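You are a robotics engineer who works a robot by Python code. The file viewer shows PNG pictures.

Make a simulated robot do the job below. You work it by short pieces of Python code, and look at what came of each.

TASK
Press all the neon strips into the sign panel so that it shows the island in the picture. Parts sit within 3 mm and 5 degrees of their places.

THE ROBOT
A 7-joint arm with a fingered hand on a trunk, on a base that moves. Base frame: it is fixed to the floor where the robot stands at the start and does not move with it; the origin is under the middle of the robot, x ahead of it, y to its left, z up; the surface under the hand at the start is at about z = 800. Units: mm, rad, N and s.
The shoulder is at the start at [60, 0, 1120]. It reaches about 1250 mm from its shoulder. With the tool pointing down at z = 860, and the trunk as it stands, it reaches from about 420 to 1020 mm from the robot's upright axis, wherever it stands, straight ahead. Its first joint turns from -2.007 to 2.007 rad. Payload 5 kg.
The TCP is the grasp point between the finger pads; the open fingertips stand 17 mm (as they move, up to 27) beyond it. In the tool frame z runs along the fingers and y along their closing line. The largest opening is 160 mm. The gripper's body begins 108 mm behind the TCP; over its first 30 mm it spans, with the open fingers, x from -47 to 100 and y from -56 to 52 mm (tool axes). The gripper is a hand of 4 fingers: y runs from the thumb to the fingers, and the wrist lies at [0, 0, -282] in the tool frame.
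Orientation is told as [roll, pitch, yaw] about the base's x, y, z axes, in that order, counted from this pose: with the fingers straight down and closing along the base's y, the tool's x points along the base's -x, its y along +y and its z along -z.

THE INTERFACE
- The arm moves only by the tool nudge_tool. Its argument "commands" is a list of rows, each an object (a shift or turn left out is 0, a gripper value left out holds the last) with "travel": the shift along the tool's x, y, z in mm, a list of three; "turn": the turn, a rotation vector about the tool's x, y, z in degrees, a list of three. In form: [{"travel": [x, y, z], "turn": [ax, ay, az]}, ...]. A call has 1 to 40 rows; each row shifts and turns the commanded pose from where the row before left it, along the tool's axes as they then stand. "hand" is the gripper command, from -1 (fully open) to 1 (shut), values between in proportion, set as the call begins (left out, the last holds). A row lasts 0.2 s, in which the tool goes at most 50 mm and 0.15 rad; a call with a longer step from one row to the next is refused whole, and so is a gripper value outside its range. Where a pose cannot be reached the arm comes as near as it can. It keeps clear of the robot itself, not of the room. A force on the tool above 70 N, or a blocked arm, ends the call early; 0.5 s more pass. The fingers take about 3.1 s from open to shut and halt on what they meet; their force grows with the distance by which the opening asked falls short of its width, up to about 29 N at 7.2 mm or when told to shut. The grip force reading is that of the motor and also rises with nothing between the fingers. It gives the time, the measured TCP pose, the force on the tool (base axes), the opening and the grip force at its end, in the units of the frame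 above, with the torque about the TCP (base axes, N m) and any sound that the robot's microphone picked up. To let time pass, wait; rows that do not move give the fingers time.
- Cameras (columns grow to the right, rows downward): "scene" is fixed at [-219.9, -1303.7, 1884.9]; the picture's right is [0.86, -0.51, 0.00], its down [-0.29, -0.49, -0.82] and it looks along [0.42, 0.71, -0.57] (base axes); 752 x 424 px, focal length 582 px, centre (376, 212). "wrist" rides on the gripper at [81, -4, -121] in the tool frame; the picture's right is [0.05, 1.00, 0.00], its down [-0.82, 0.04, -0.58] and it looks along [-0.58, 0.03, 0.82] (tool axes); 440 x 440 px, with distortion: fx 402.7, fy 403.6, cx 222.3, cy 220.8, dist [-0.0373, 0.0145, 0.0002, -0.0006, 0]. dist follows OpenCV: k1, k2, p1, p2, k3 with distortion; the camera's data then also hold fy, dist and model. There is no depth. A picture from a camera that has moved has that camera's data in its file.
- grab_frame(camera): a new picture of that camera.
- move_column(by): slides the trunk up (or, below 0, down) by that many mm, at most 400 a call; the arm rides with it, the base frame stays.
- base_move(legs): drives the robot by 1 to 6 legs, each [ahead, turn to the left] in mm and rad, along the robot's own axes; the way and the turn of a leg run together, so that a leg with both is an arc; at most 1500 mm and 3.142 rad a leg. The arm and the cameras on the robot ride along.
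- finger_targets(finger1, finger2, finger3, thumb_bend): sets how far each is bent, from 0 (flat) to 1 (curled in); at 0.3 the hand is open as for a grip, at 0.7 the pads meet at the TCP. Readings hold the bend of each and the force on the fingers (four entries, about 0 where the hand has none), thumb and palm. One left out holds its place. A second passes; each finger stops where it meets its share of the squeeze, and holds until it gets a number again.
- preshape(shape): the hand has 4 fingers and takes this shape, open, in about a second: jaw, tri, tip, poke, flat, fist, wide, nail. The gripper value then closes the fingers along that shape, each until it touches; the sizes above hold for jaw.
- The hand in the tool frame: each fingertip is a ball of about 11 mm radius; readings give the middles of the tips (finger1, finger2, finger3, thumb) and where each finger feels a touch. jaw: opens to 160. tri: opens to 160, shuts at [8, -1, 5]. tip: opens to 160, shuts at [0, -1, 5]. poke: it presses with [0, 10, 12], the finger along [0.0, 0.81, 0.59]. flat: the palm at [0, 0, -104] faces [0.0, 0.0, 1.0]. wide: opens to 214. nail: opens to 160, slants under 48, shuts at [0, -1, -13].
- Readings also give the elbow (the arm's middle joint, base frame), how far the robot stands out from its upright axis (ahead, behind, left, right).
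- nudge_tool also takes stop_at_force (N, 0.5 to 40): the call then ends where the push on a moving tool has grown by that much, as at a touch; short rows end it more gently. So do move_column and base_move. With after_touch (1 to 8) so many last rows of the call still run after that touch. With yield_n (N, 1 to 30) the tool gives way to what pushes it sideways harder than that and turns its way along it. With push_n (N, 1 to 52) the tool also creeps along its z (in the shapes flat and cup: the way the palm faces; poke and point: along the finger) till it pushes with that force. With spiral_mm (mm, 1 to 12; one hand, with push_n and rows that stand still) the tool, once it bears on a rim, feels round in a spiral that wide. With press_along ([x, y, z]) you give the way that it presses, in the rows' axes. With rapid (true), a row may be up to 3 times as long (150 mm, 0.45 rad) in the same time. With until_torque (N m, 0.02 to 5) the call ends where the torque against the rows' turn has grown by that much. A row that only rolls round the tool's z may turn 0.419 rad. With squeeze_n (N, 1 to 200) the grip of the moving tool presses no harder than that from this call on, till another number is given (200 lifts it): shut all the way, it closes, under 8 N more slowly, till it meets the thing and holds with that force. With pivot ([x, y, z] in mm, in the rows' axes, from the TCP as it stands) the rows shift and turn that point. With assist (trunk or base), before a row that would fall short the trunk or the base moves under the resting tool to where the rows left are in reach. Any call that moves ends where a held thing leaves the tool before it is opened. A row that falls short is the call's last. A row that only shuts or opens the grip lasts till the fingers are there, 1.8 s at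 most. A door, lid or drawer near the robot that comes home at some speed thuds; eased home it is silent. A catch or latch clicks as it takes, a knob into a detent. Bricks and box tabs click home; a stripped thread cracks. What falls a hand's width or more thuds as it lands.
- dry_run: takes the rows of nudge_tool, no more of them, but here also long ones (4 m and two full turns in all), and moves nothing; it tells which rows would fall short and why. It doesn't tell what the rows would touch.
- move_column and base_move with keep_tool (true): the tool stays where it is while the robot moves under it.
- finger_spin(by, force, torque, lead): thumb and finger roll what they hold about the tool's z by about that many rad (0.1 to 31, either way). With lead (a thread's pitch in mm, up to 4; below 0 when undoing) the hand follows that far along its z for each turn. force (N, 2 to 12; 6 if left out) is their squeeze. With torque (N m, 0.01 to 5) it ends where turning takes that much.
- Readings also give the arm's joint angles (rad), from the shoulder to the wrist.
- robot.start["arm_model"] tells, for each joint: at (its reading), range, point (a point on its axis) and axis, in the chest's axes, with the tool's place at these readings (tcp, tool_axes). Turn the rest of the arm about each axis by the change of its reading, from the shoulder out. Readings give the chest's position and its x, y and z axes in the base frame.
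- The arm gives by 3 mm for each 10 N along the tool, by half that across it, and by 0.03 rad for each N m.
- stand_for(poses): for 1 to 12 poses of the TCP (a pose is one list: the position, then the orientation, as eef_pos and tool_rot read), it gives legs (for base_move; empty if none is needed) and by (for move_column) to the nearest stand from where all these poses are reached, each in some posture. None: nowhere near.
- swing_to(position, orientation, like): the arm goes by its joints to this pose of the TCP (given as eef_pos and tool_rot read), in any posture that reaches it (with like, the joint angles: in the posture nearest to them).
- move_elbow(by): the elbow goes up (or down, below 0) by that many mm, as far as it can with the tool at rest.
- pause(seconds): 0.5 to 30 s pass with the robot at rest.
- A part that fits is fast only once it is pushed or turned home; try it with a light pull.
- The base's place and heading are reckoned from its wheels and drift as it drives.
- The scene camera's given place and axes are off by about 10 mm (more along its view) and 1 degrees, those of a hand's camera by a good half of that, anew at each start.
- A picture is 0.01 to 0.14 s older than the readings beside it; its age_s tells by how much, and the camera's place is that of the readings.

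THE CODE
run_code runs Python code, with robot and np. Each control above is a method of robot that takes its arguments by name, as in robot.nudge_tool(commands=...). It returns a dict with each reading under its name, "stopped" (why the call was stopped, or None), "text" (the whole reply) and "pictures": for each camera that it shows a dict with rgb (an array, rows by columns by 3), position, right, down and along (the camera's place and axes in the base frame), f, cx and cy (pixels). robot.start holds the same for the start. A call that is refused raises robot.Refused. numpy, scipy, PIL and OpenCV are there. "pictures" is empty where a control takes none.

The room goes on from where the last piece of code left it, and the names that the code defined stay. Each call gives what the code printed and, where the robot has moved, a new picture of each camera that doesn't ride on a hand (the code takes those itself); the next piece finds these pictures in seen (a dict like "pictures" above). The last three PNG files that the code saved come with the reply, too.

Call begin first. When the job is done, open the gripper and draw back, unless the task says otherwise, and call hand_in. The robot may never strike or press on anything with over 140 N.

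Request:
begin()

```text
The code runs in /workdir/runs/start0.
clock: 0.0
eef_pos: [637.9, 35.2, 1068.4]
tool_rot: [0.0, 0.0, 0.001]
contact_force: [0.0, 0.5, -0.6]
torque: [-0.02, 0.02, -0.01]
finger_gap: 160.0
finger_force: 0.0
shape: jaw
bend: [0.3, 0.3, 0.3, 0.3]
finger forces: [0.0, 0.1, 0.0, 0.1, 0.1, 0.2]
fingertips: [[30.6, 90.5, 7.0], [-0.2, 90.2, 7.0], [-29.4, 90.7, 6.7], [-0.5, -91.8, 3.8]]
joint angles: [0.218, 0.297, 0.332, 1.92, -0.117, 0.942, -1.403]
elbow: [244.3, -29.1, 1586.9]
trunk travel left (down, up): [-475.0, 515.0]
robot x, y, heading: [0.7, -2.8, -0.001]
stands out: [696.0, 310.0, 350.0, 350.0]
chest position: [-0.4, 0.5, 1118.9]
chest axes: [[1.0, 0.0, -0.0001], [0.0, 1.0, -0.0001], [0.0001, 0.0001, 1.0]]
at 0 s; pictures: scene
```

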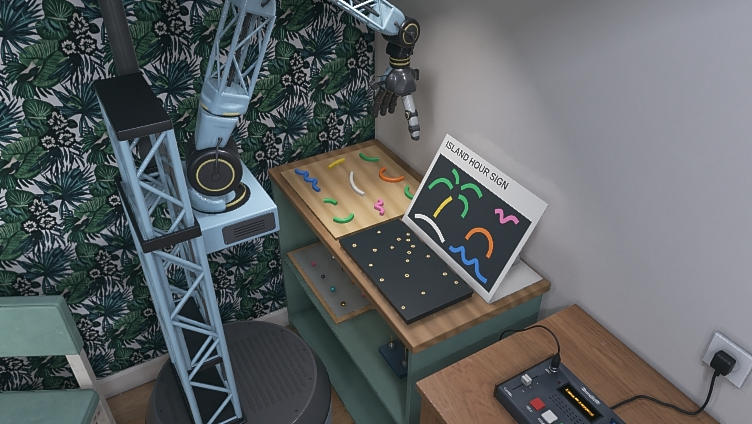

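```python
from PIL import Image
import cv2, os, json
print(robot.start.keys())
print(robot.start['arm_model'])
r=robot.grab_frame(camera='wrist')
print(r['text'])
p=r['pictures']['wrist']
print({k:v for k,v in p.items() if k!='rgb'})
Image.fromarray(p['rgb']).resize((880,880),Image.LANCZOS).save('w0.png')
r=robot.grab_frame(camera='scene')
s=r['pictures']['scene']
print({k:v for k,v in s.items() if k!='rgb'})
Image.fromarray(s['rgb'][120:340,260:560]).resize((1500,1100),Image.LANCZOS).save('s0.png')
```

```text
dict_keys(['stopped', 'text', 'clock', 'eef_pos', 'tool_rot', 'contact_force', 'torque', 'finger_gap', 'finger_force', 'shape', 'bend', 'finger forces', 'fingertips', 'joint angles', 'elbow', 'trunk travel left (down, up)', 'robot x, y, heading', 'stands out', 'chest position', 'chest axes', 'pictures', 'arm_model'])
{'at': [0.21886, 0.2974, 0.33126, 1.92004, -0.11711, 0.94265, -1.4029], 'range': [[-1.95477, 1.95477], [-0.31416, 2.70526], [-2.56563, 2.56563], [0.03491, 2.56563], [-2.86234, 2.86234], [-2.00713, 2.00713], [-3.00197, 3.00197]], 'point': [[59.9, -0.1, -99.9], [59.9, -0.1, 0.1], [102.7, -9.6, 143.3], [243.8, -26.6, 465.4], [387.2, -7.4, 413.5], [637.2, 35.2, 229.5], [637.2, 35.2, 159.5]], 'axis': [[0.0001, 0.0001, -1.0], [0.217, 0.9762, 0.0001], [0.2859, -0.0636, 0.9561], [-0.0984, 0.9906, 0.0953], [0.7978, 0.1358, -0.5874], [-0.1672, 0.9859, 0.0008], [0.0001, 0.0008, -1.0]], 'slides': [False, False, False, False, False, False, False], 'tcp': [637.2, 35.4, -52.3], 'tool_axes': [[-1.0, -0.0001, -0.0001], [-0.0001, 1.0, 0.0008], [0.0001, 0.0008, -1.0]]}
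taken
{'position': array([ 557.1,   31.2, 1189. ]), 'right': array([-5.060e-02,  9.988e-01, -3.000e-04]), 'down': array([0.8149, 0.0415, 0.5782]), 'along': array([ 0.5774,  0.0289, -0.816 ]), 'f': 402.7, 'cx': 222.3, 'cy': 220.8, 'fy': 403.6, 'dist': array([-0.0373,  0.0145,  0.0002, -0.0006,  0.    ]), 'model': 'radial', 'age_s': 0.118}
{'position': array([ -219.9, -1303.7,  1884.9]), 'right': array([ 0.8615, -0.5077,  0.    ]), 'down': array([-0.2917, -0.495 , -0.8184]), 'along': array([ 0.4155,  0.7051, -0.5746]), 'f': 582.5, 'cx': 376.0, 'cy': 212.0, 'age_s': 0.136}
at 0 s; pictures: w0.png, s0.png
```

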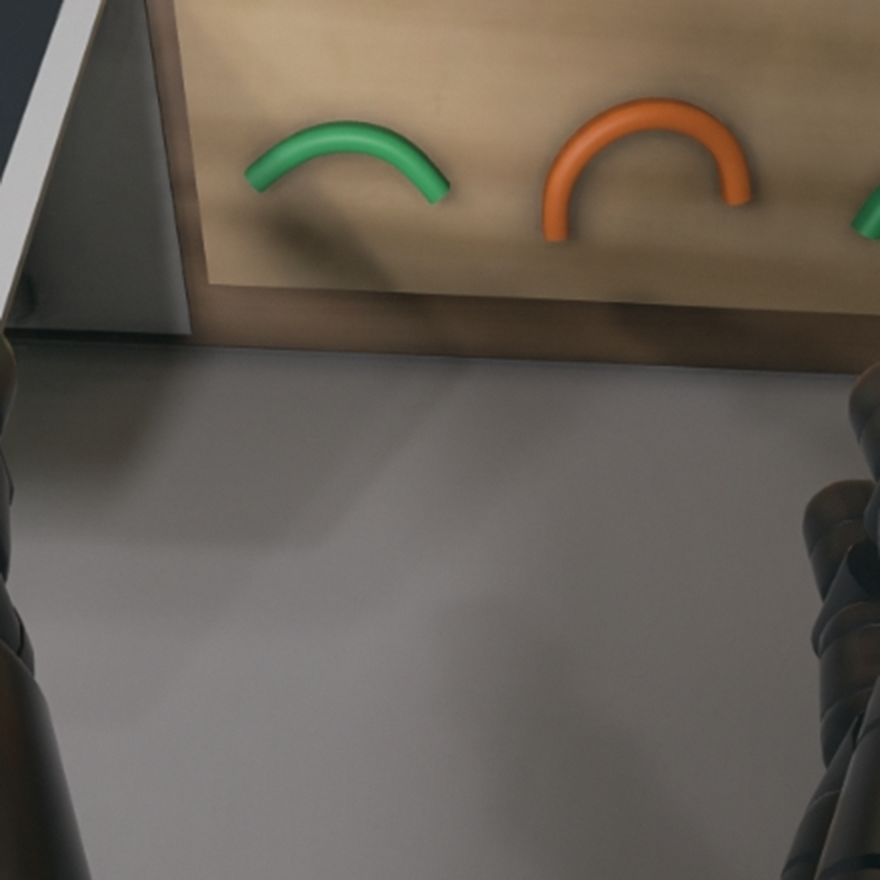

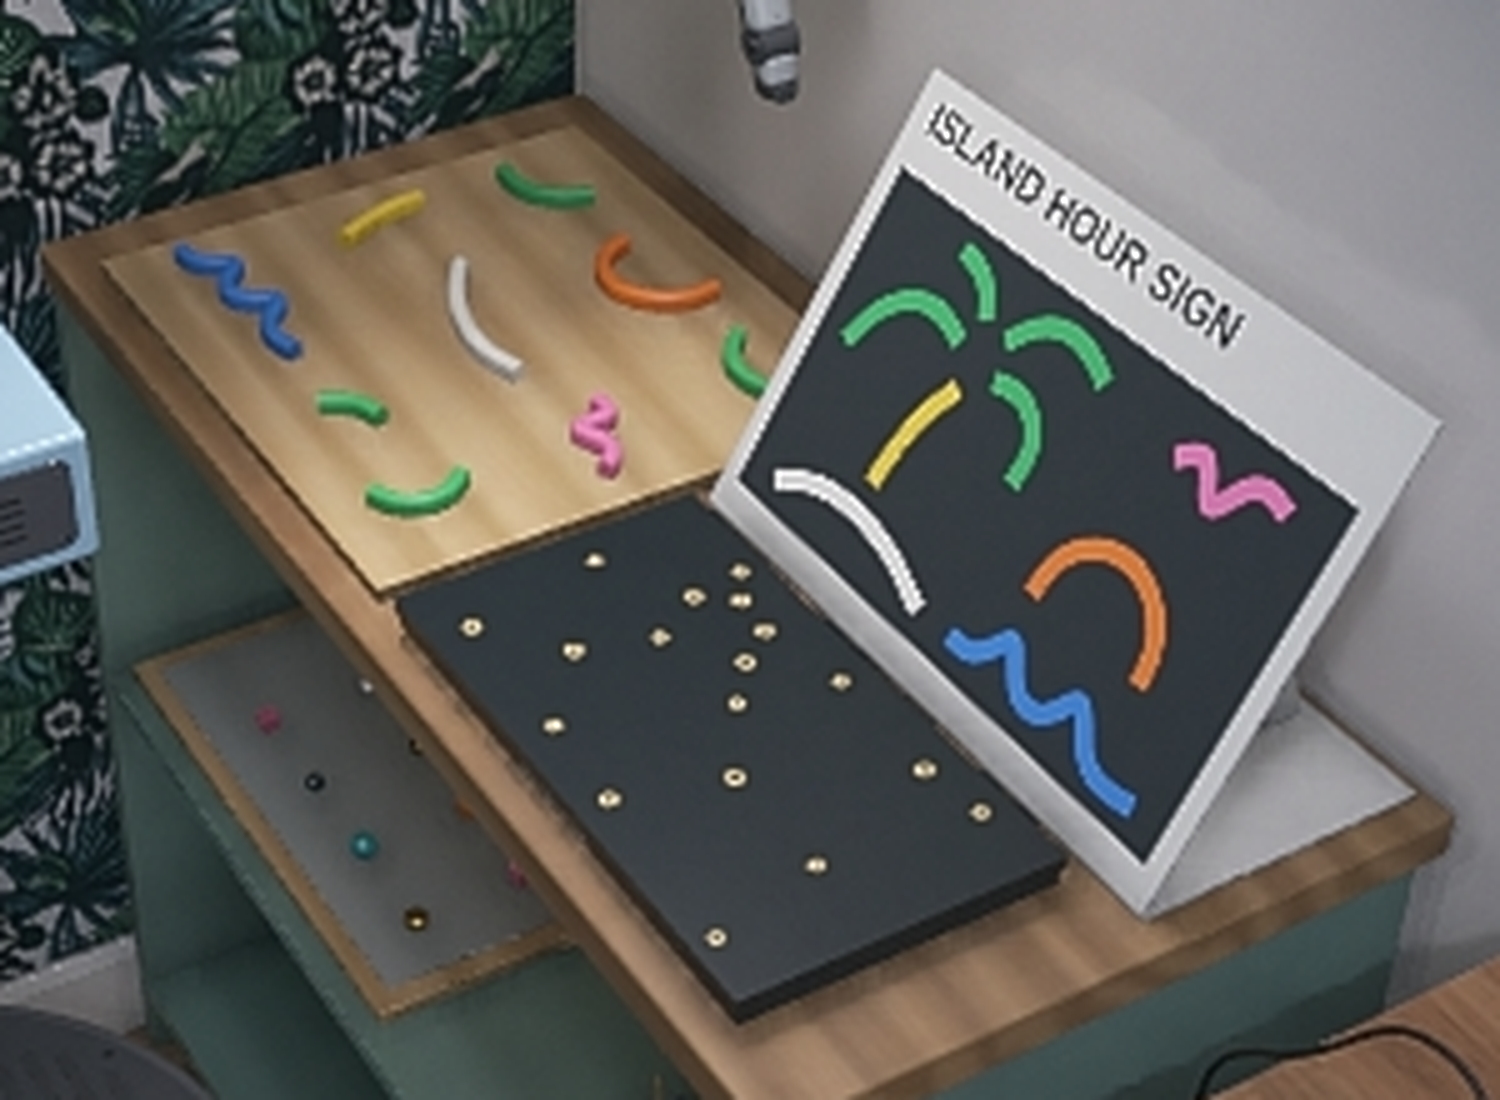

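```python
from scipy.spatial.transform import Rotation as Ro
import time
R0=np.diag([-1.,1,-1])
def Rof(rot): return Ro.from_euler('xyz',rot).as_matrix()@R0
def rotof(R): return Ro.from_matrix(R@R0.T).as_euler('xyz')
def ray(c,u,v):
    if 'dist' in c and c.get('dist') is not None:
        K=np.array([[c['f'],0,c['cx']],[0,c['fy'],c['cy']],[0,0,1]])
        x,y=cv2.undistortPoints(np.array([[[u,v]]],float),K,np.array(c['dist']))[0,0]
    else:
        x,y=(u-c['cx'])/c['f'],(v-c['cy'])/c['f']
    return np.array(c['right'])*x+np.array(c['down'])*y+np.array(c['along'])
def bp(c,u,v,z):
    d=ray(c,u,v); o=np.array(c['position']); return o+d*(z-o[2])/d[2]
def S(u,v,z=800): return bp(s,260+u/5,120+v/5,z).round(0)
for n,(u,v,z) in dict(tabNL=(45,245,800),tabFL=(580,95,800),tabFR=(1450,815,800),trayNL=(105,263,803),trayFL=(565,127,803),trayNR=(385,592,803),panNL=(397,600,815),panNR=(738,1003,815),panFR=(1062,860,815),panFL=(700,495,815),cardBL=(712,497,800),cardBR=(1147,918,800),blue=(240,300,808),yel=(385,215,808),g1=(545,195,808),org=(640,295,808),wh=(470,330,808),g2=(350,403,808),g3=(420,505,808),pink=(598,435,808),g4=(740,365,808)).items():
    print(n,S(u,v,z))
print(bp(p,325,55,808),bp(p,170,68,808),bp(p,200,146,803),bp(p,200,177,800))
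```

```text
tabNL [368. 458. 800.]
tabFL [819. 459. 800.]
tabFR [ 805. -510.  800.]
trayNL [394. 408. 803.]
trayFL [780. 415. 803.]
trayNR [390. -36. 803.]
panNL [385. -61. 815.]
panNR [ 380. -443.  815.]
panFR [ 587. -442.  815.]
panFL [599. -62. 815.]
cardBL [616. -50. 800.]
cardBR [ 609. -489.  800.]
blue [453. 306. 808.]
yel [594. 359. 808.]
g1 [710. 325. 808.]
org [697. 170. 808.]
wh [573. 190. 808.]
g2 [461. 152. 808.]
g3 [447.  26. 808.]
pink [583.  36. 808.]
g4 [708.  59. 808.]
[638.91579582 128.19752356 808.        ] [657.74610462 -11.91844843 808.        ] [736.43509446  16.91616495 803.        ] [774.76696237  17.50555765 800.        ]
at 0 s; pictures: none, as the robot has not moved
```

```python
last=robot.start
def upd(r):
    global last
    if 'eef_pos' in r: last=r
    return r
def cur(): return np.array(last['eef_pos'],float),Rof(last['tool_rot'])
def rows_to(p0,Ra,p1,Rb,step=40,astep=0.12,nmin=1):
    dR=Ro.from_matrix(Ra.T@Rb).as_rotvec()
    n=int(max(nmin,np.ceil(np.linalg.norm(p1-p0)/step),np.ceil(np.linalg.norm(dR)/astep)))
    rows=[];R=Ra.copy()
    for i in range(n):
        rows.append({'travel':[float(x) for x in R.T@((p1-p0)/n)],'turn':[float(x) for x in np.degrees(dR/n)]})
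        R=R@Ro.from_rotvec(dR/n).as_matrix()
    return rows
def dry(p1,rot):
    p0,Ra=cur()
    return robot.dry_run(commands=rows_to(p0,Ra,np.array(p1,float),Rof(rot),step=100,astep=0.3))['text']
for P,rot in [([380,-100,830],[0,0,0]),([400,-100,830],[0,0,1.57]),([400,-100,830],[0,0,-1.57]),([380,-400,830],[0,0,0]),([400,0,830],[0,0,0]),([330,-250,950],[0,0,0]),([430,-250,950],[0,0.6,0])]:
    print(P,rot,dry(P,rot))
print(robot.stand_for(poses=[[380,-100,830,0,0,0],[380,-100,830,0,0,1.5],[380,-100,830,0,0,-1.5],[400,0,820,0,0,0],[720,340,820,0,0,0],[560,-420,830,0,0,0]])['text'])
print(bp(s,80,335,850),bp(s,95,395,450),bp(s,100,423,450),bp(s,240,385,250),bp(s,332,385,250),bp(s,148,400,250))
```

```text
[380, -100, 830] [0, 0, 0] would fall short: row 4 (row 4: joint 4 at its end (1 is at the shoulder); short by 42.0 mm and 0.0 rad; the last pose is in reach with the trunk moved by -150.0 mm; with assist the robot looks for a place from which the rows are in reach)
fingertips at the last pose, as now bent (base frame): [[349.0, -9.0, 822.0], [379.0, -9.0, 822.0], [409.0, -9.0, 822.0], [379.0, -191.0, 825.0]]
[400, -100, 830] [0, 0, 1.57] would fall short: row 6 (row 6: joint 4 at its end (1 is at the shoulder); short by 8.0 mm and 0.035 rad; the last pose is in reach with the trunk moved by 50.0 mm; with assist the robot looks for a place from which the rows are in reach)
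fingertips at the last pose, as now bent (base frame): [[309.0, -129.0, 822.0], [309.0, -99.0, 822.0], [309.0, -69.0, 822.0], [491.0, -99.0, 825.0]]
[400, -100, 830] [0, 0, -1.57] would fall short: row 6 (row 6: joint 4 at its end (1 is at the shoulder); short by 8.0 mm and 0.035 rad; the last pose is in reach with the trunk moved by 50.0 mm; with assist the robot looks for a place from which the rows are in reach)
fingertips at the last pose, as now bent (base frame): [[489.0, -69.0, 822.0], [489.0, -99.0, 822.0], [489.0, -129.0, 822.0], [307.0, -100.0, 825.0]]
[380, -400, 830] [0, 0, 0] every row is in reach
fingertips at the last pose, as now bent (base frame): [[349.0, -309.0, 822.0], [379.0, -309.0, 822.0], [409.0, -309.0, 822.0], [379.0, -491.0, 825.0]]
[400, 0, 830] [0, 0, 0] would fall short: row 4 (row 4: joint 4 at its end (1 is at the shoulder); short by 27.0 mm and 0.0 rad; the last pose is in reach with the trunk moved by -150.0 mm; with assist the robot looks for a place from which the rows are in reach)
fingertips at the last pose, as now bent (base frame): [[369.0, 91.0, 822.0], [399.0, 91.0, 822.0], [429.0, 91.0, 822.0], [399.0, -91.0, 825.0]]
[330, -250, 950] [0, 0, 0] every row is in reach
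fingertips at the last pose, as now bent (base frame): [[299.0, -159.0, 942.0], [329.0, -159.0, 942.0], [359.0, -159.0, 942.0], [329.0, -341.0, 945.0]]
[430, -250, 950] [0, 0.6, 0] every row is in reach
fingertips at the last pose, as now bent (base frame): [[401.0, -160.0, 960.0], [425.0, -160.0, 943.0], [450.0, -160.0, 926.0], [427.0, -342.0, 946.0]]
legs: []
by: -200.0
[-336.03026601 -114.89117988  850.        ] [-378.15946359   67.01150039  450.        ] [-381.9284025   -41.26945015  450.        ] [ 35.4868653   49.19649503 250.        ] [ 307.5470176  -111.13425288  250.        ] [-250.79625051  146.65824523  250.        ]
at 0 s; pictures: scene
```

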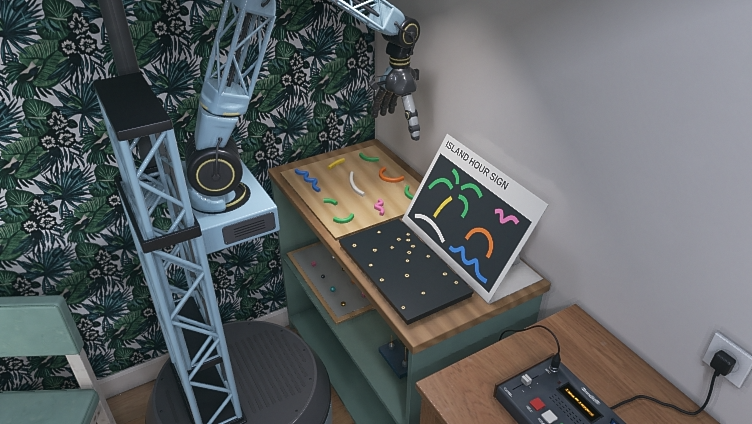

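```python
for z in [950,980,1000,1020]:
    print(z,bp(s,277,208,z).round(),bp(s,253,177,z).round(),bp(s,203,232,z).round())
Image.fromarray(s['rgb'][120:424,60:420]).resize((1440,1216),Image.LANCZOS).save('s0.png')
```

```text
950 [226.   2. 950.] [227. 195. 950.] [ 12.  -2. 950.]
980 [211. -40. 980.] [213. 146. 980.] [  5. -44. 980.]
1000 [ 202.  -68. 1000.] [ 203.  114. 1000.] [  -0.  -72. 1000.]
1020 [ 192.  -96. 1020.] [ 193.   82. 1020.] [  -5. -100. 1020.]
at 0 s; pictures: s0.png
```

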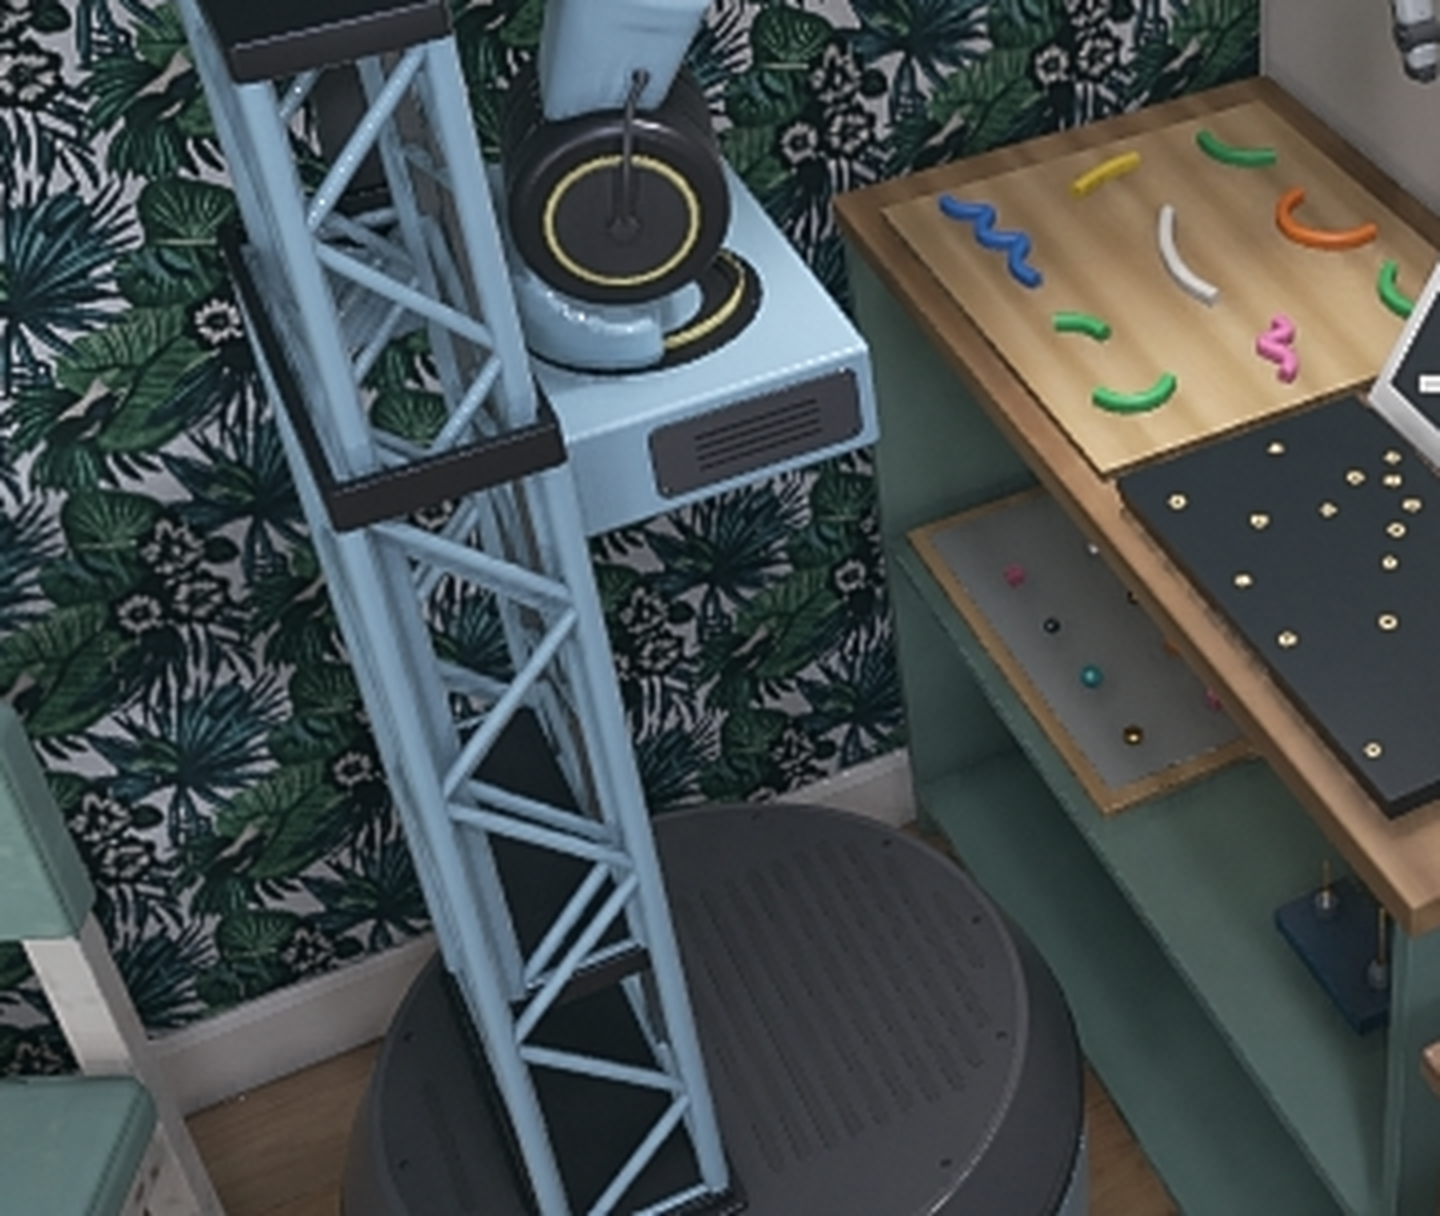

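```python
r=upd(robot.move_column(by=-220,keep_tool=True)); print(r['text'])
for P,rot in [([380,-100,830],[0,0,0]),([400,-100,830],[0,0,1.57]),([400,-100,830],[0,0,-1.57]),([400,-100,830],[0,0,-3.0]),([380,-400,830],[0,0,0]),([400,0,830],[0,0,0]),([330,-250,950],[0,0,0]),([430,-250,950],[0,0.6,0]),([400,200,1000],[0,0.6,0]),([700,330,820],[0,0,0])]:
    print(P,rot,dry(P,rot).split('\n')[0])
```

```text
clock: 3.8
eef_pos: [636.4, 36.1, 1068.8]
tool_rot: [0.0, 0.0, 0.001]
contact_force: [0.6, -0.1, -0.8]
torque: [0.0, -0.03, 0.0]
finger_gap: 160.0
finger_force: 0.1
shape: jaw
bend: [0.3, 0.3, 0.3, 0.3]
finger forces: [0.1, 0.0, 0.0, 0.0, 0.0, 0.0]
fingertips: [[30.6, 90.5, 7.0], [-0.2, 90.2, 7.0], [-29.4, 90.7, 6.7], [-0.5, -91.8, 3.8]]
joint angles: [0.239, 0.157, 0.346, 1.599, -0.054, 1.395, -1.459]
elbow: [179.0, -12.4, 1391.3]
trunk travel left (down, up): [-255.0, 735.0]
robot x, y, heading: [0.7, -2.8, -0.001]
stands out: [688.0, 310.0, 350.0, 350.0]
chest position: [-0.2, 0.7, 900.6]
chest axes: [[1.0, 0.0, 0.0], [0.0, 1.0, -0.0001], [0.0, 0.0001, 1.0]]
[380, -100, 830] [0, 0, 0] every row is in reach
[400, -100, 830] [0, 0, 1.57] would fall short: row 6 (row 6: the arm would meet the robot's body; short by 57.0 mm and 0.244 rad; another posture of the arm reaches the last pose; with assist the robot looks for a place from which the rows are in reach)
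[400, -100, 830] [0, 0, -1.57] every row is in reach
[400, -100, 830] [0, 0, -3.0] every row is in reach
[380, -400, 830] [0, 0, 0] every row is in reach
[400, 0, 830] [0, 0, 0] every row is in reach
[330, -250, 950] [0, 0, 0] would fall short: row 5 (row 5: the arm would meet the robot's body; short by 52.0 mm and 0.0 rad; the last pose is in reach with the trunk moved by 50.0 mm; with assist the robot looks for a place from which the rows are in reach)
[430, -250, 950] [0, 0.6, 0] every row is in reach
[400, 200, 1000] [0, 0.6, 0] every row is in reach
[700, 330, 820] [0, 0, 0] every row is in reach
at 4 s; pictures: scene
```

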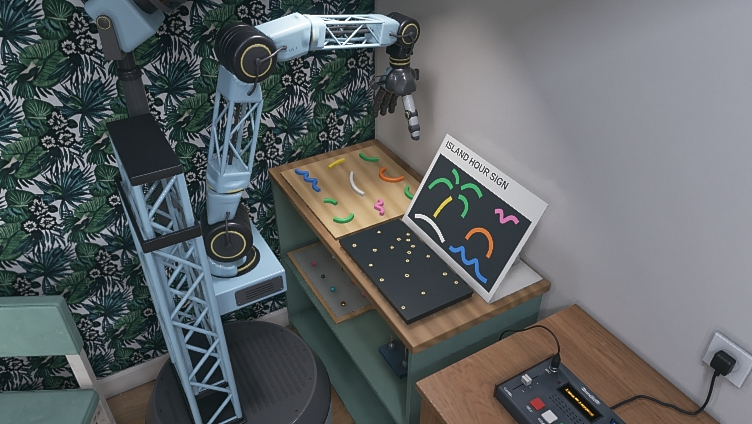

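```python
import pickle
shots=[]
cmdP,cmdR=cur()
def show(r):
    print('t',r.get('clock'),'pos',r['eef_pos'],'rot',r['tool_rot'],'F',r['contact_force'],'T',r['torque'],'gap',r['finger_gap'],'ff',r['finger_force'],'stop',r['stopped'])
def go(P,rot,step=40,astep=0.12,nmin=1,chk=True,quiet=False,**kw):
    R1=Rof(rot) if np.ndim(rot)==1 else rot
    p0,Ra=cur()
    rows=rows_to(p0,Ra,np.array(P,float),R1,step,astep,nmin)
    if chk:
        t=robot.dry_run(commands=rows)['text']
        if not t.startswith('every row'):
            print('DRY:',t); raise RuntimeError('unreachable')
    r=upd(robot.nudge_tool(commands=rows,**kw))
    if not quiet or r['stopped']: show(r)
    return r
def snap(name=None,scale=2,wait=0.0):
    if wait: upd(robot.pause(seconds=wait))
    c=robot.grab_frame(camera='wrist')['pictures']['wrist']
    c=dict(c); c['eef']=np.array(last['eef_pos']); c['rot']=np.array(last['tool_rot']); c['q']=last['joint angles']; c['chest']=last['chest position']; c['tips']=last['fingertips']
    shots.append(c)
    if name: Image.fromarray(c['rgb']).resize((440*scale,440*scale),Image.LANCZOS).save(name+'.png')
    return len(shots)-1
go([480,190,1060],[0,0.45,0]); print(snap('a',wait=0.5))
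go([450,290,980],[0,0.45,0]); print(snap('b',wait=0.5))
go([450,70,980],[0,0.45,0]); print(snap('c',wait=0.5))
print(last['text'])
```

```text
t 5.4 pos [480.4, 192.3, 1057.7] rot [-0.003, 0.445, -0.001] F [-0.7, 0.0, 0.2] T [0.01, 0.0, 0.01] gap 160.0 ff 0.0 stop None
0
t 7.1 pos [450.4, 290.0, 983.8] rot [-0.004, 0.452, 0.002] F [-0.4, -0.1, 0.9] T [0.02, 0.01, -0.01] gap 160.0 ff 0.1 stop None
1
t 9.2 pos [450.9, 68.5, 979.3] rot [0.004, 0.452, -0.002] F [0.3, -0.1, -0.4] T [0.03, 0.01, -0.03] gap 160.0 ff 0.1 stop None
2
clock: 9.7
eef_pos: [450.9, 68.6, 979.4]
tool_rot: [0.002, 0.452, -0.002]
contact_force: [-0.4, -0.2, 0.2]
mean force: [0.45, 0.01, 0.03]
torque: [0.02, 0.0, 0.03]
finger_gap: 160.0
finger_force: 0.1
shape: jaw
bend: [0.3, 0.3, 0.3, 0.3]
finger forces: [0.0, 0.1, 0.0, 0.1, 0.0, 0.0]
fingertips: [[30.3, 90.0, 5.9], [0.1, 89.6, 6.3], [-30.4, 89.4, 6.4], [-0.5, -91.8, 3.8]]
joint angles: [0.195, 0.087, 0.349, 1.943, 0.038, 1.564, -1.421]
elbow: [145.5, 0.5, 1398.4]
trunk travel left (down, up): [-255.0, 735.0]
robot x, y, heading: [0.7, -2.8, -0.001]
stands out: [630.0, 310.0, 350.0, 350.0]
chest position: [-0.1, 0.7, 900.6]
chest axes: [[1.0, 0.0, -0.0001], [0.0, 1.0, -0.0001], [0.0001, 0.0001, 1.0]]
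at 10 s; pictures: scene, a.png, b.png, c.png
```

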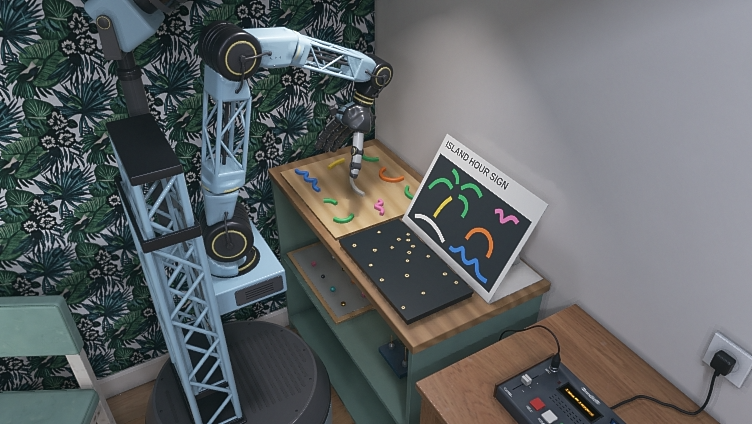

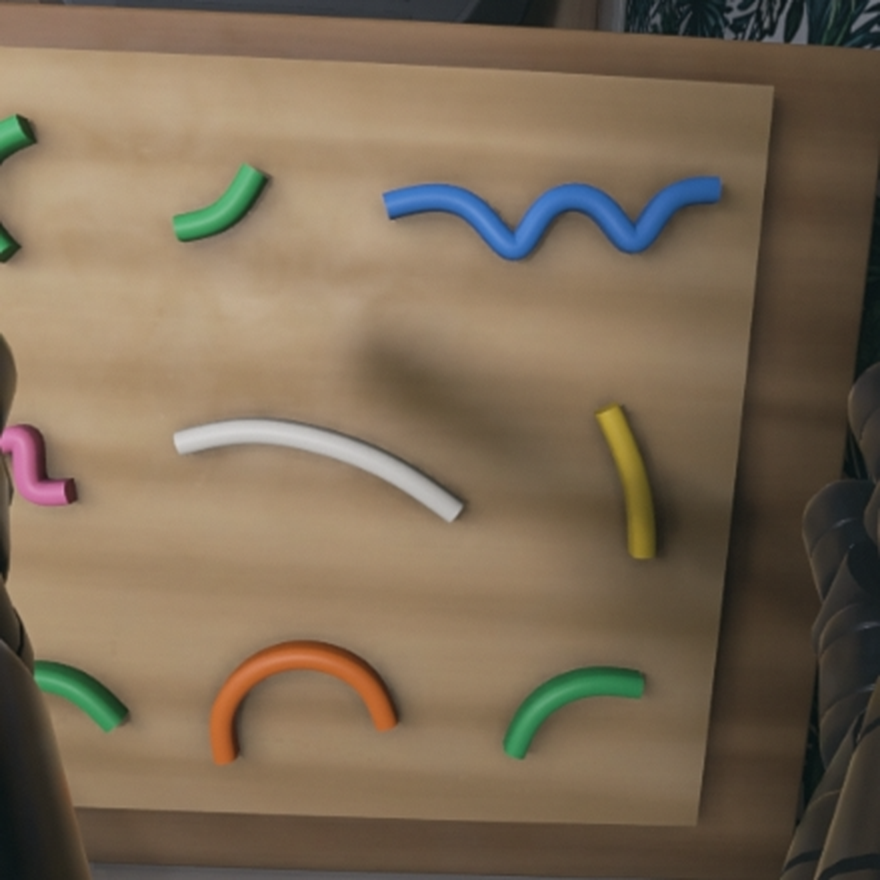

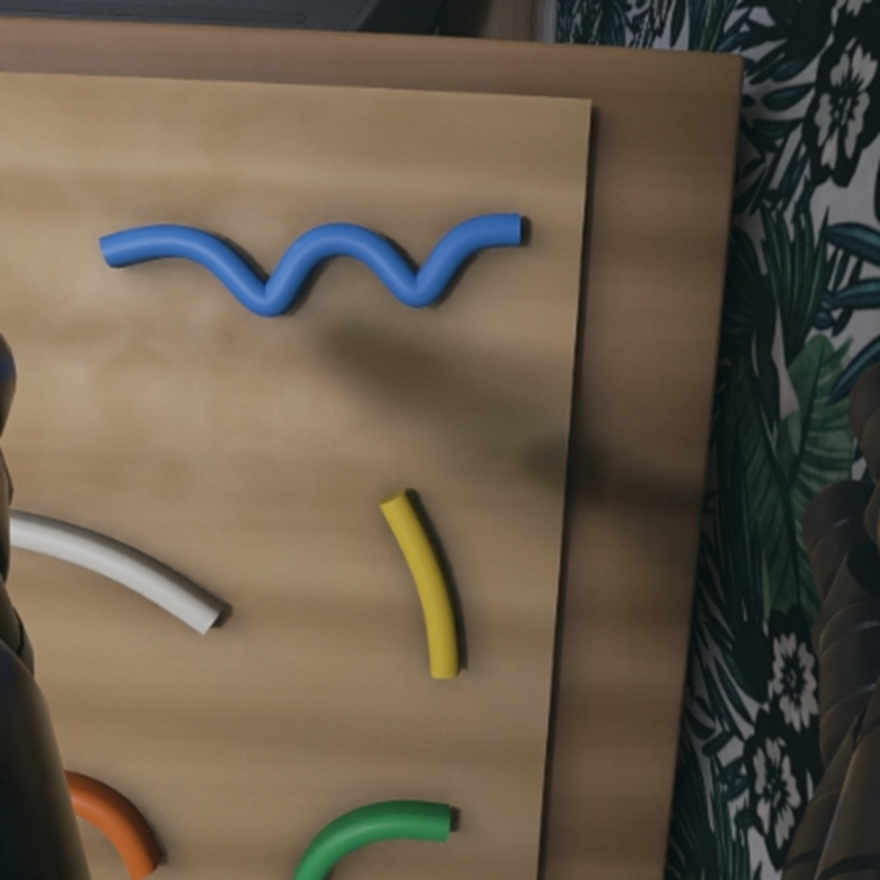

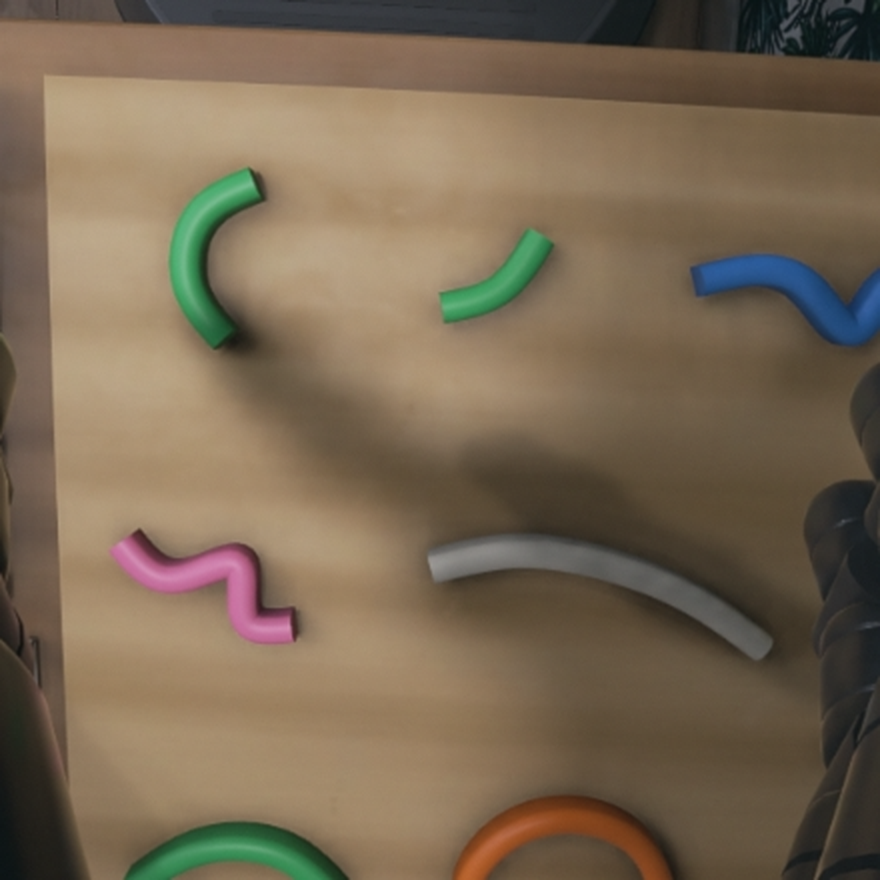

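```python
go([410,-240,1060],[0,0.45,0]); print(snap('a',wait=0.5))
go([400,-150,960],[0,0.45,0]); print(snap('b',wait=0.5))
go([400,-330,960],[0,0.45,0]); print(snap('c',wait=0.5))
```

```text
t 11.9 pos [408.8, -240.6, 1060.4] rot [0.007, 0.451, -0.001] F [-0.1, -0.5, 0.2] T [-0.03, 0.05, -0.01] gap 160.0 ff 0.1 stop None
3
t 13.6 pos [400.2, -150.4, 957.1] rot [-0.006, 0.448, 0.006] F [-0.8, 0.1, 0.2] T [0.01, 0.01, -0.02] gap 160.0 ff 0.1 stop None
4
t 15.5 pos [399.0, -330.0, 962.9] rot [0.007, 0.452, 0.002] F [-0.4, 0.4, 0.4] T [-0.01, -0.01, 0.03] gap 160.0 ff 0.1 stop None
5
at 16 s; pictures: scene, a.png, b.png, c.png
```

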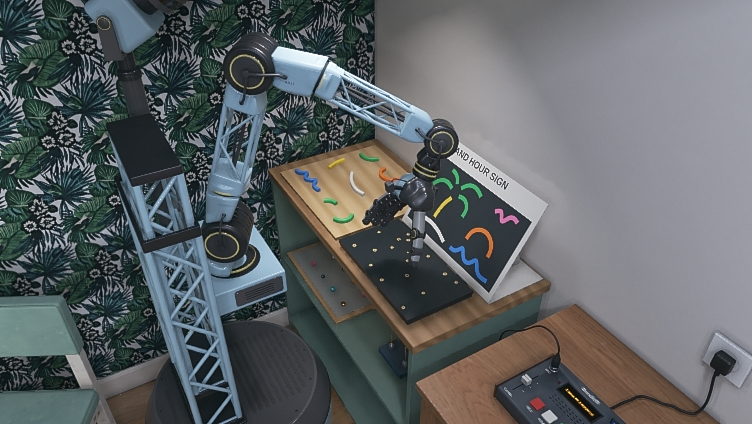

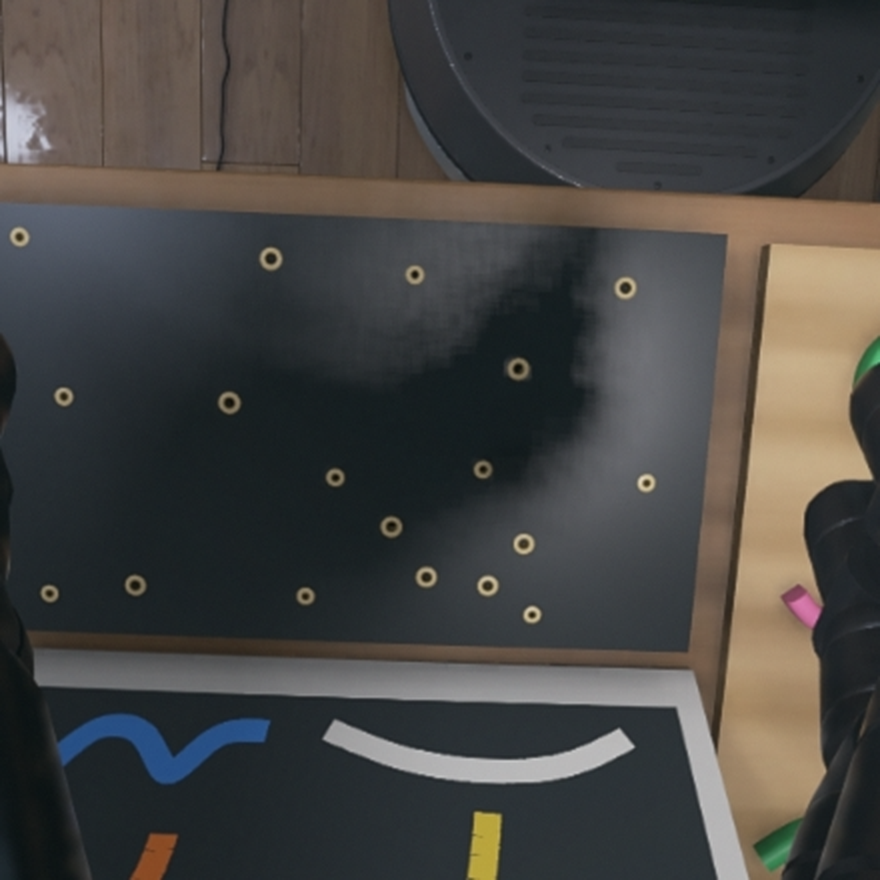

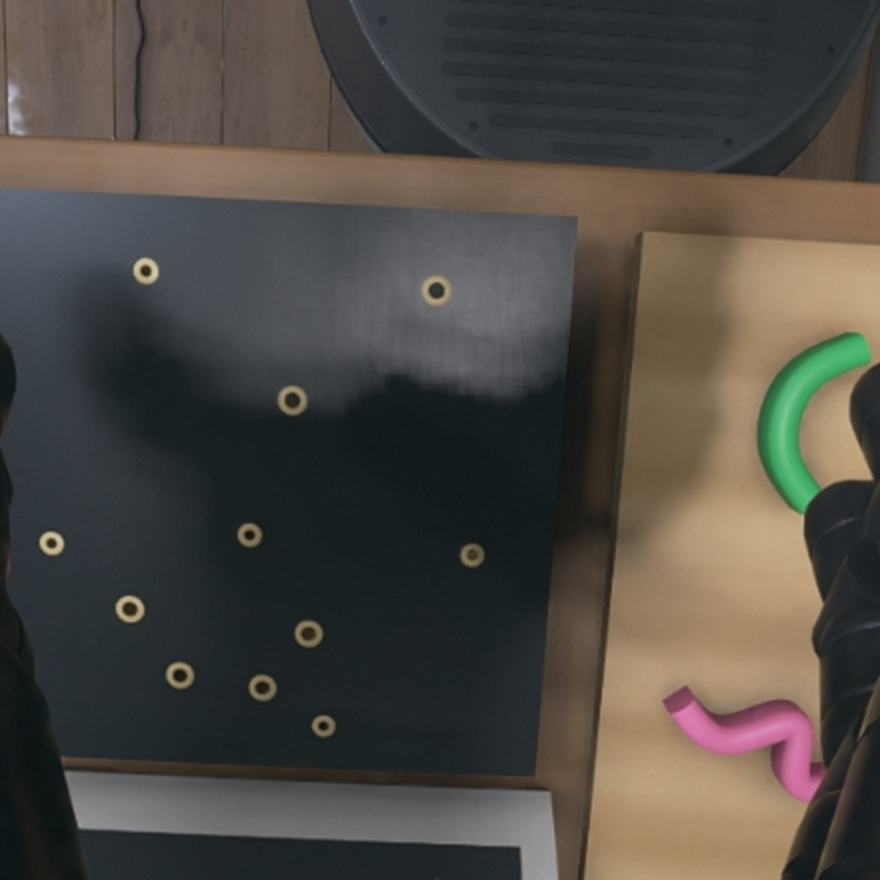

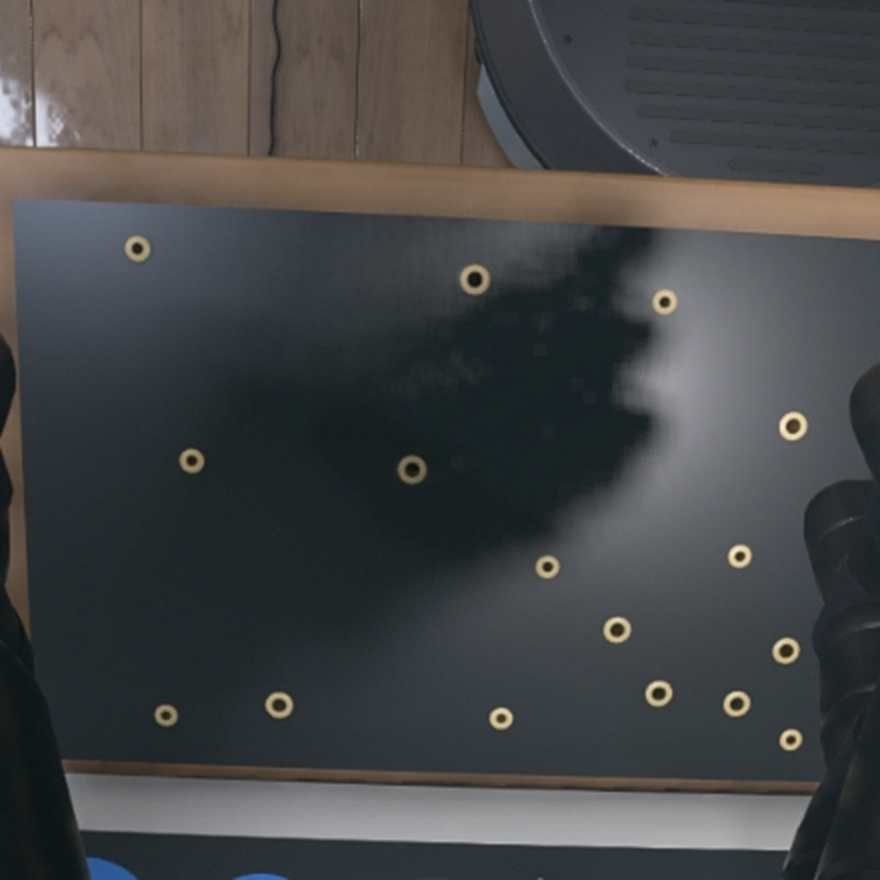

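```python
go([430,-270,1120],[0,-0.15,0]); print(snap('a',wait=0.5))
go([440,-270,1000],[0,0.2,-0.8]); print(snap(wait=0.5))
go([450,-170,1000],[0,0.0,-1.57]); print(snap('b',wait=0.5))
go([450,-60,940],[0,0.0,-1.57]); print(snap('c',wait=0.5))
```

```text
t 17.6 pos [432.4, -269.1, 1119.2] rot [0.0, -0.146, -0.004] F [-0.2, -0.3, -0.9] T [-0.03, 0.06, -0.02] gap 160.0 ff 0.0 stop None
6
t 20.1 pos [438.4, -270.3, 999.4] rot [0.001, 0.197, -0.806] F [-0.8, -0.1, 0.3] T [0.0, 0.01, 0.0] gap 160.0 ff 0.1 stop None
7
t 22.4 pos [449.3, -169.8, 1000.4] rot [-0.003, -0.003, -1.572] F [0.0, -0.4, -1.5] T [0.0, 0.01, 0.02] gap 160.0 ff 0.0 stop None
8
t 24.1 pos [451.7, -60.3, 940.6] rot [-0.005, -0.006, -1.571] F [0.9, -0.4, 0.5] T [-0.01, 0.01, -0.03] gap 160.0 ff 0.0 stop None
9
at 25 s; pictures: scene, a.png, b.png, c.png
```

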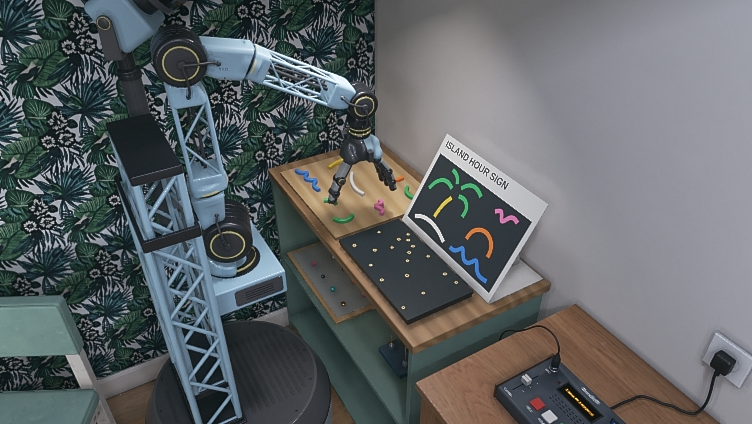

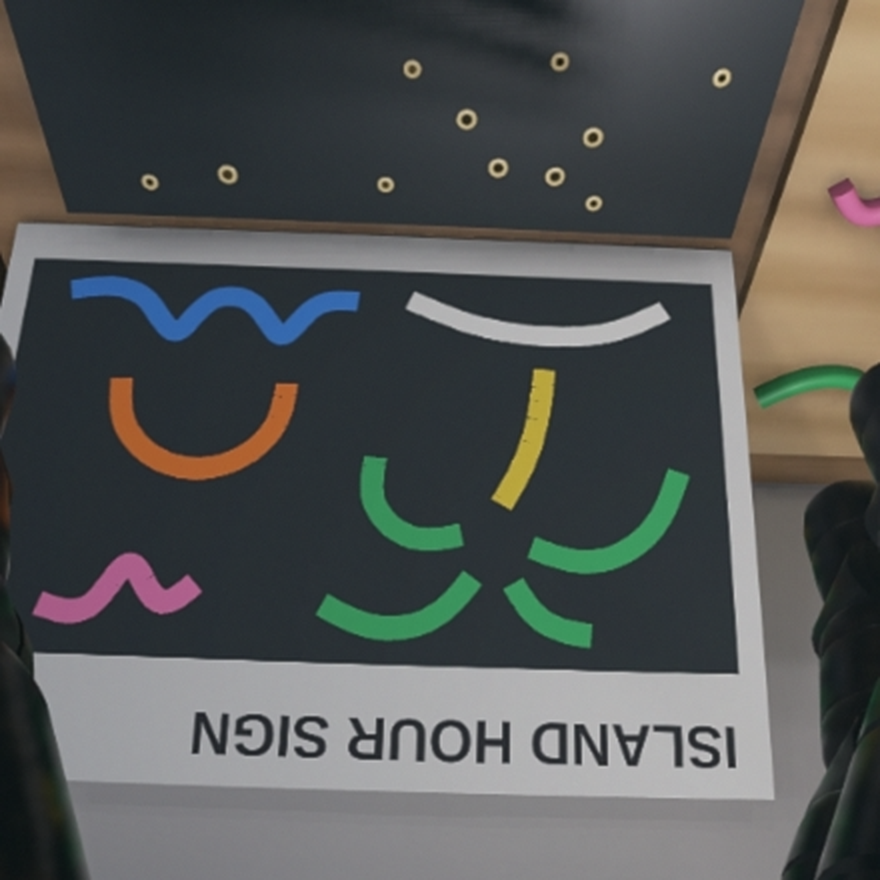

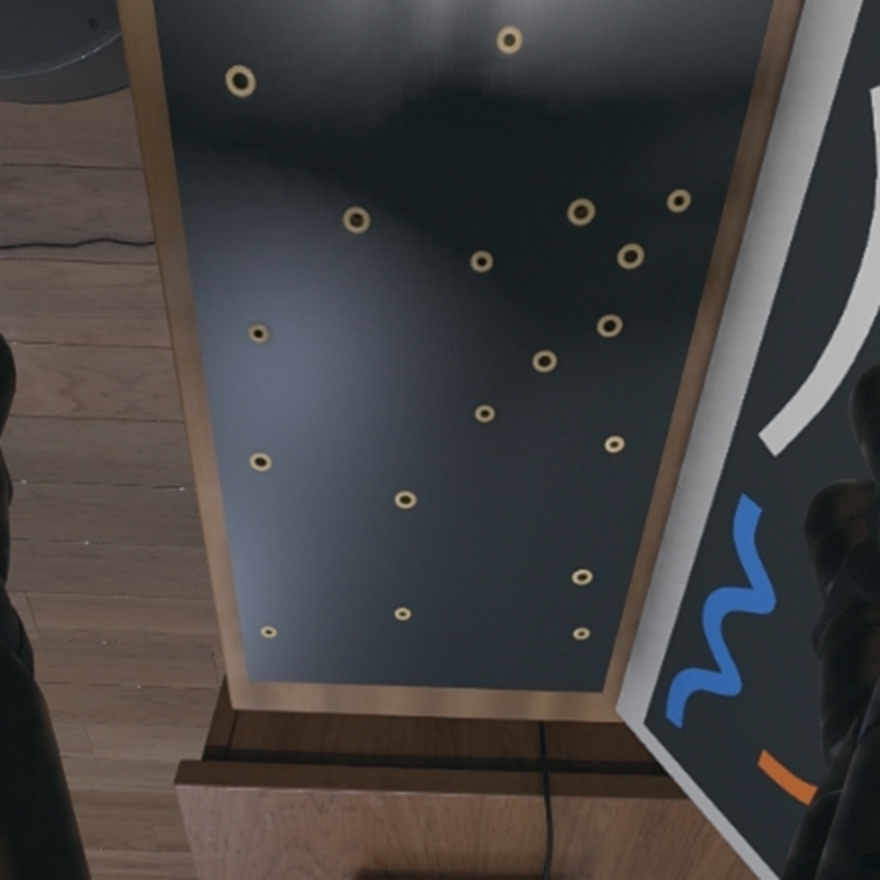

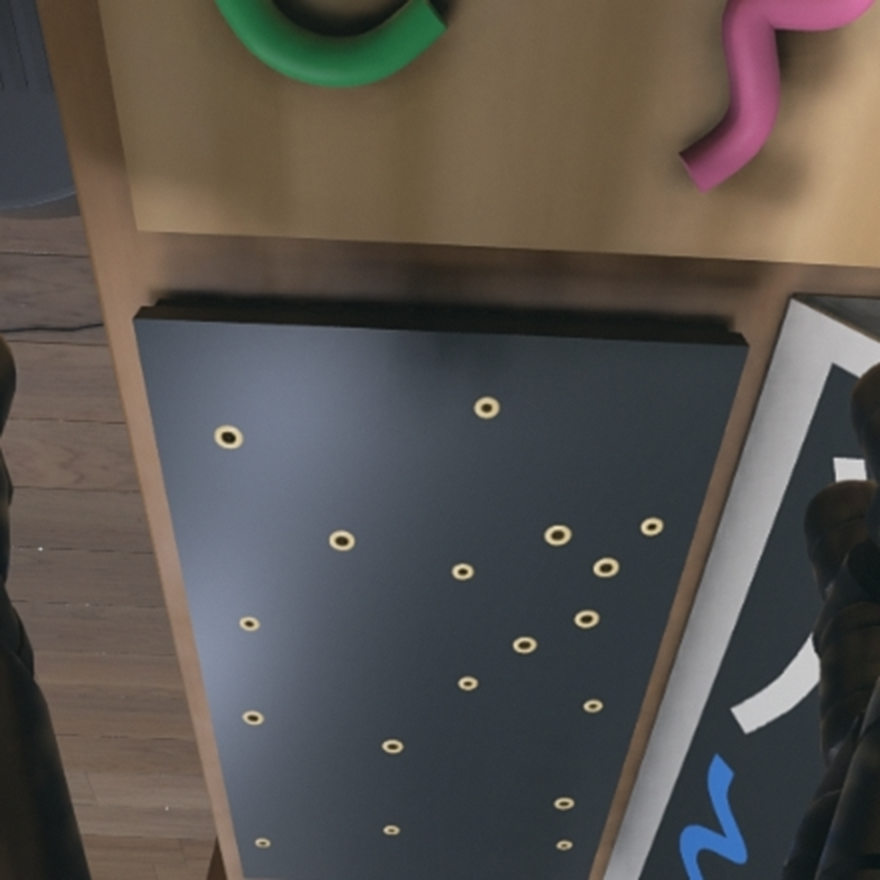

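```python
go([450,-200,930],[0,0.0,-1.57],quiet=True); print(snap(wait=0.5))
go([460,-200,1000],[0,0.0,-2.2],quiet=True); print(snap(wait=0.5))
go([470,-230,1000],[0,0.0,-2.9],quiet=True); print(snap('a',wait=0.5))
go([450,-330,930],[0,0.0,-2.9],quiet=True); print(snap(wait=0.5))
go([450,-250,1000],[0,0.3,-1.57],quiet=True); print(snap(wait=0.5))
go([420,-320,960],[0,0.1,0.0],quiet=True); print(snap(wait=0.5))
go([420,-340,960],[0,0.0,0.8],quiet=True); print(snap('b',wait=0.5))
go([430,-200,900],[0,0.0,0.0],quiet=True); print(snap('c',wait=0.5)); show(last)
```

```text
10
11
12
13
14
15
DRY: would fall short: row 7 (row 7: joint 7 at its end (1 is at the shoulder); short by 3.0 mm and 0.122 rad; another posture of the arm reaches the last pose; with assist the robot looks for a place from which the rows are in reach)
fingertips at the last pose, as now bent (base frame): [[335.0, -299.0, 953.0], [356.0, -277.0, 953.0], [377.0, -256.0, 953.0], [487.0, -404.0, 955.0]]
Traceback (most recent call last):
  File "code9", line 8, in <module>
    go([420,-340,960],[0,0.0,0.8],quiet=True); print(snap('b',wait=0.5))
    ~~^^^^^^^^^^^^^^^^^^^^^^^^^^^^^^^^^^^^^^^
  File "code6", line 14, in go
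    print('DRY:',t); raise RuntimeError('unreachable')
                     ^^^^^^^^^^^^^^^^^^^^^^^^^^^^^^^^^
RuntimeError: unreachable
at 39 s; pictures: scene, a.png
```

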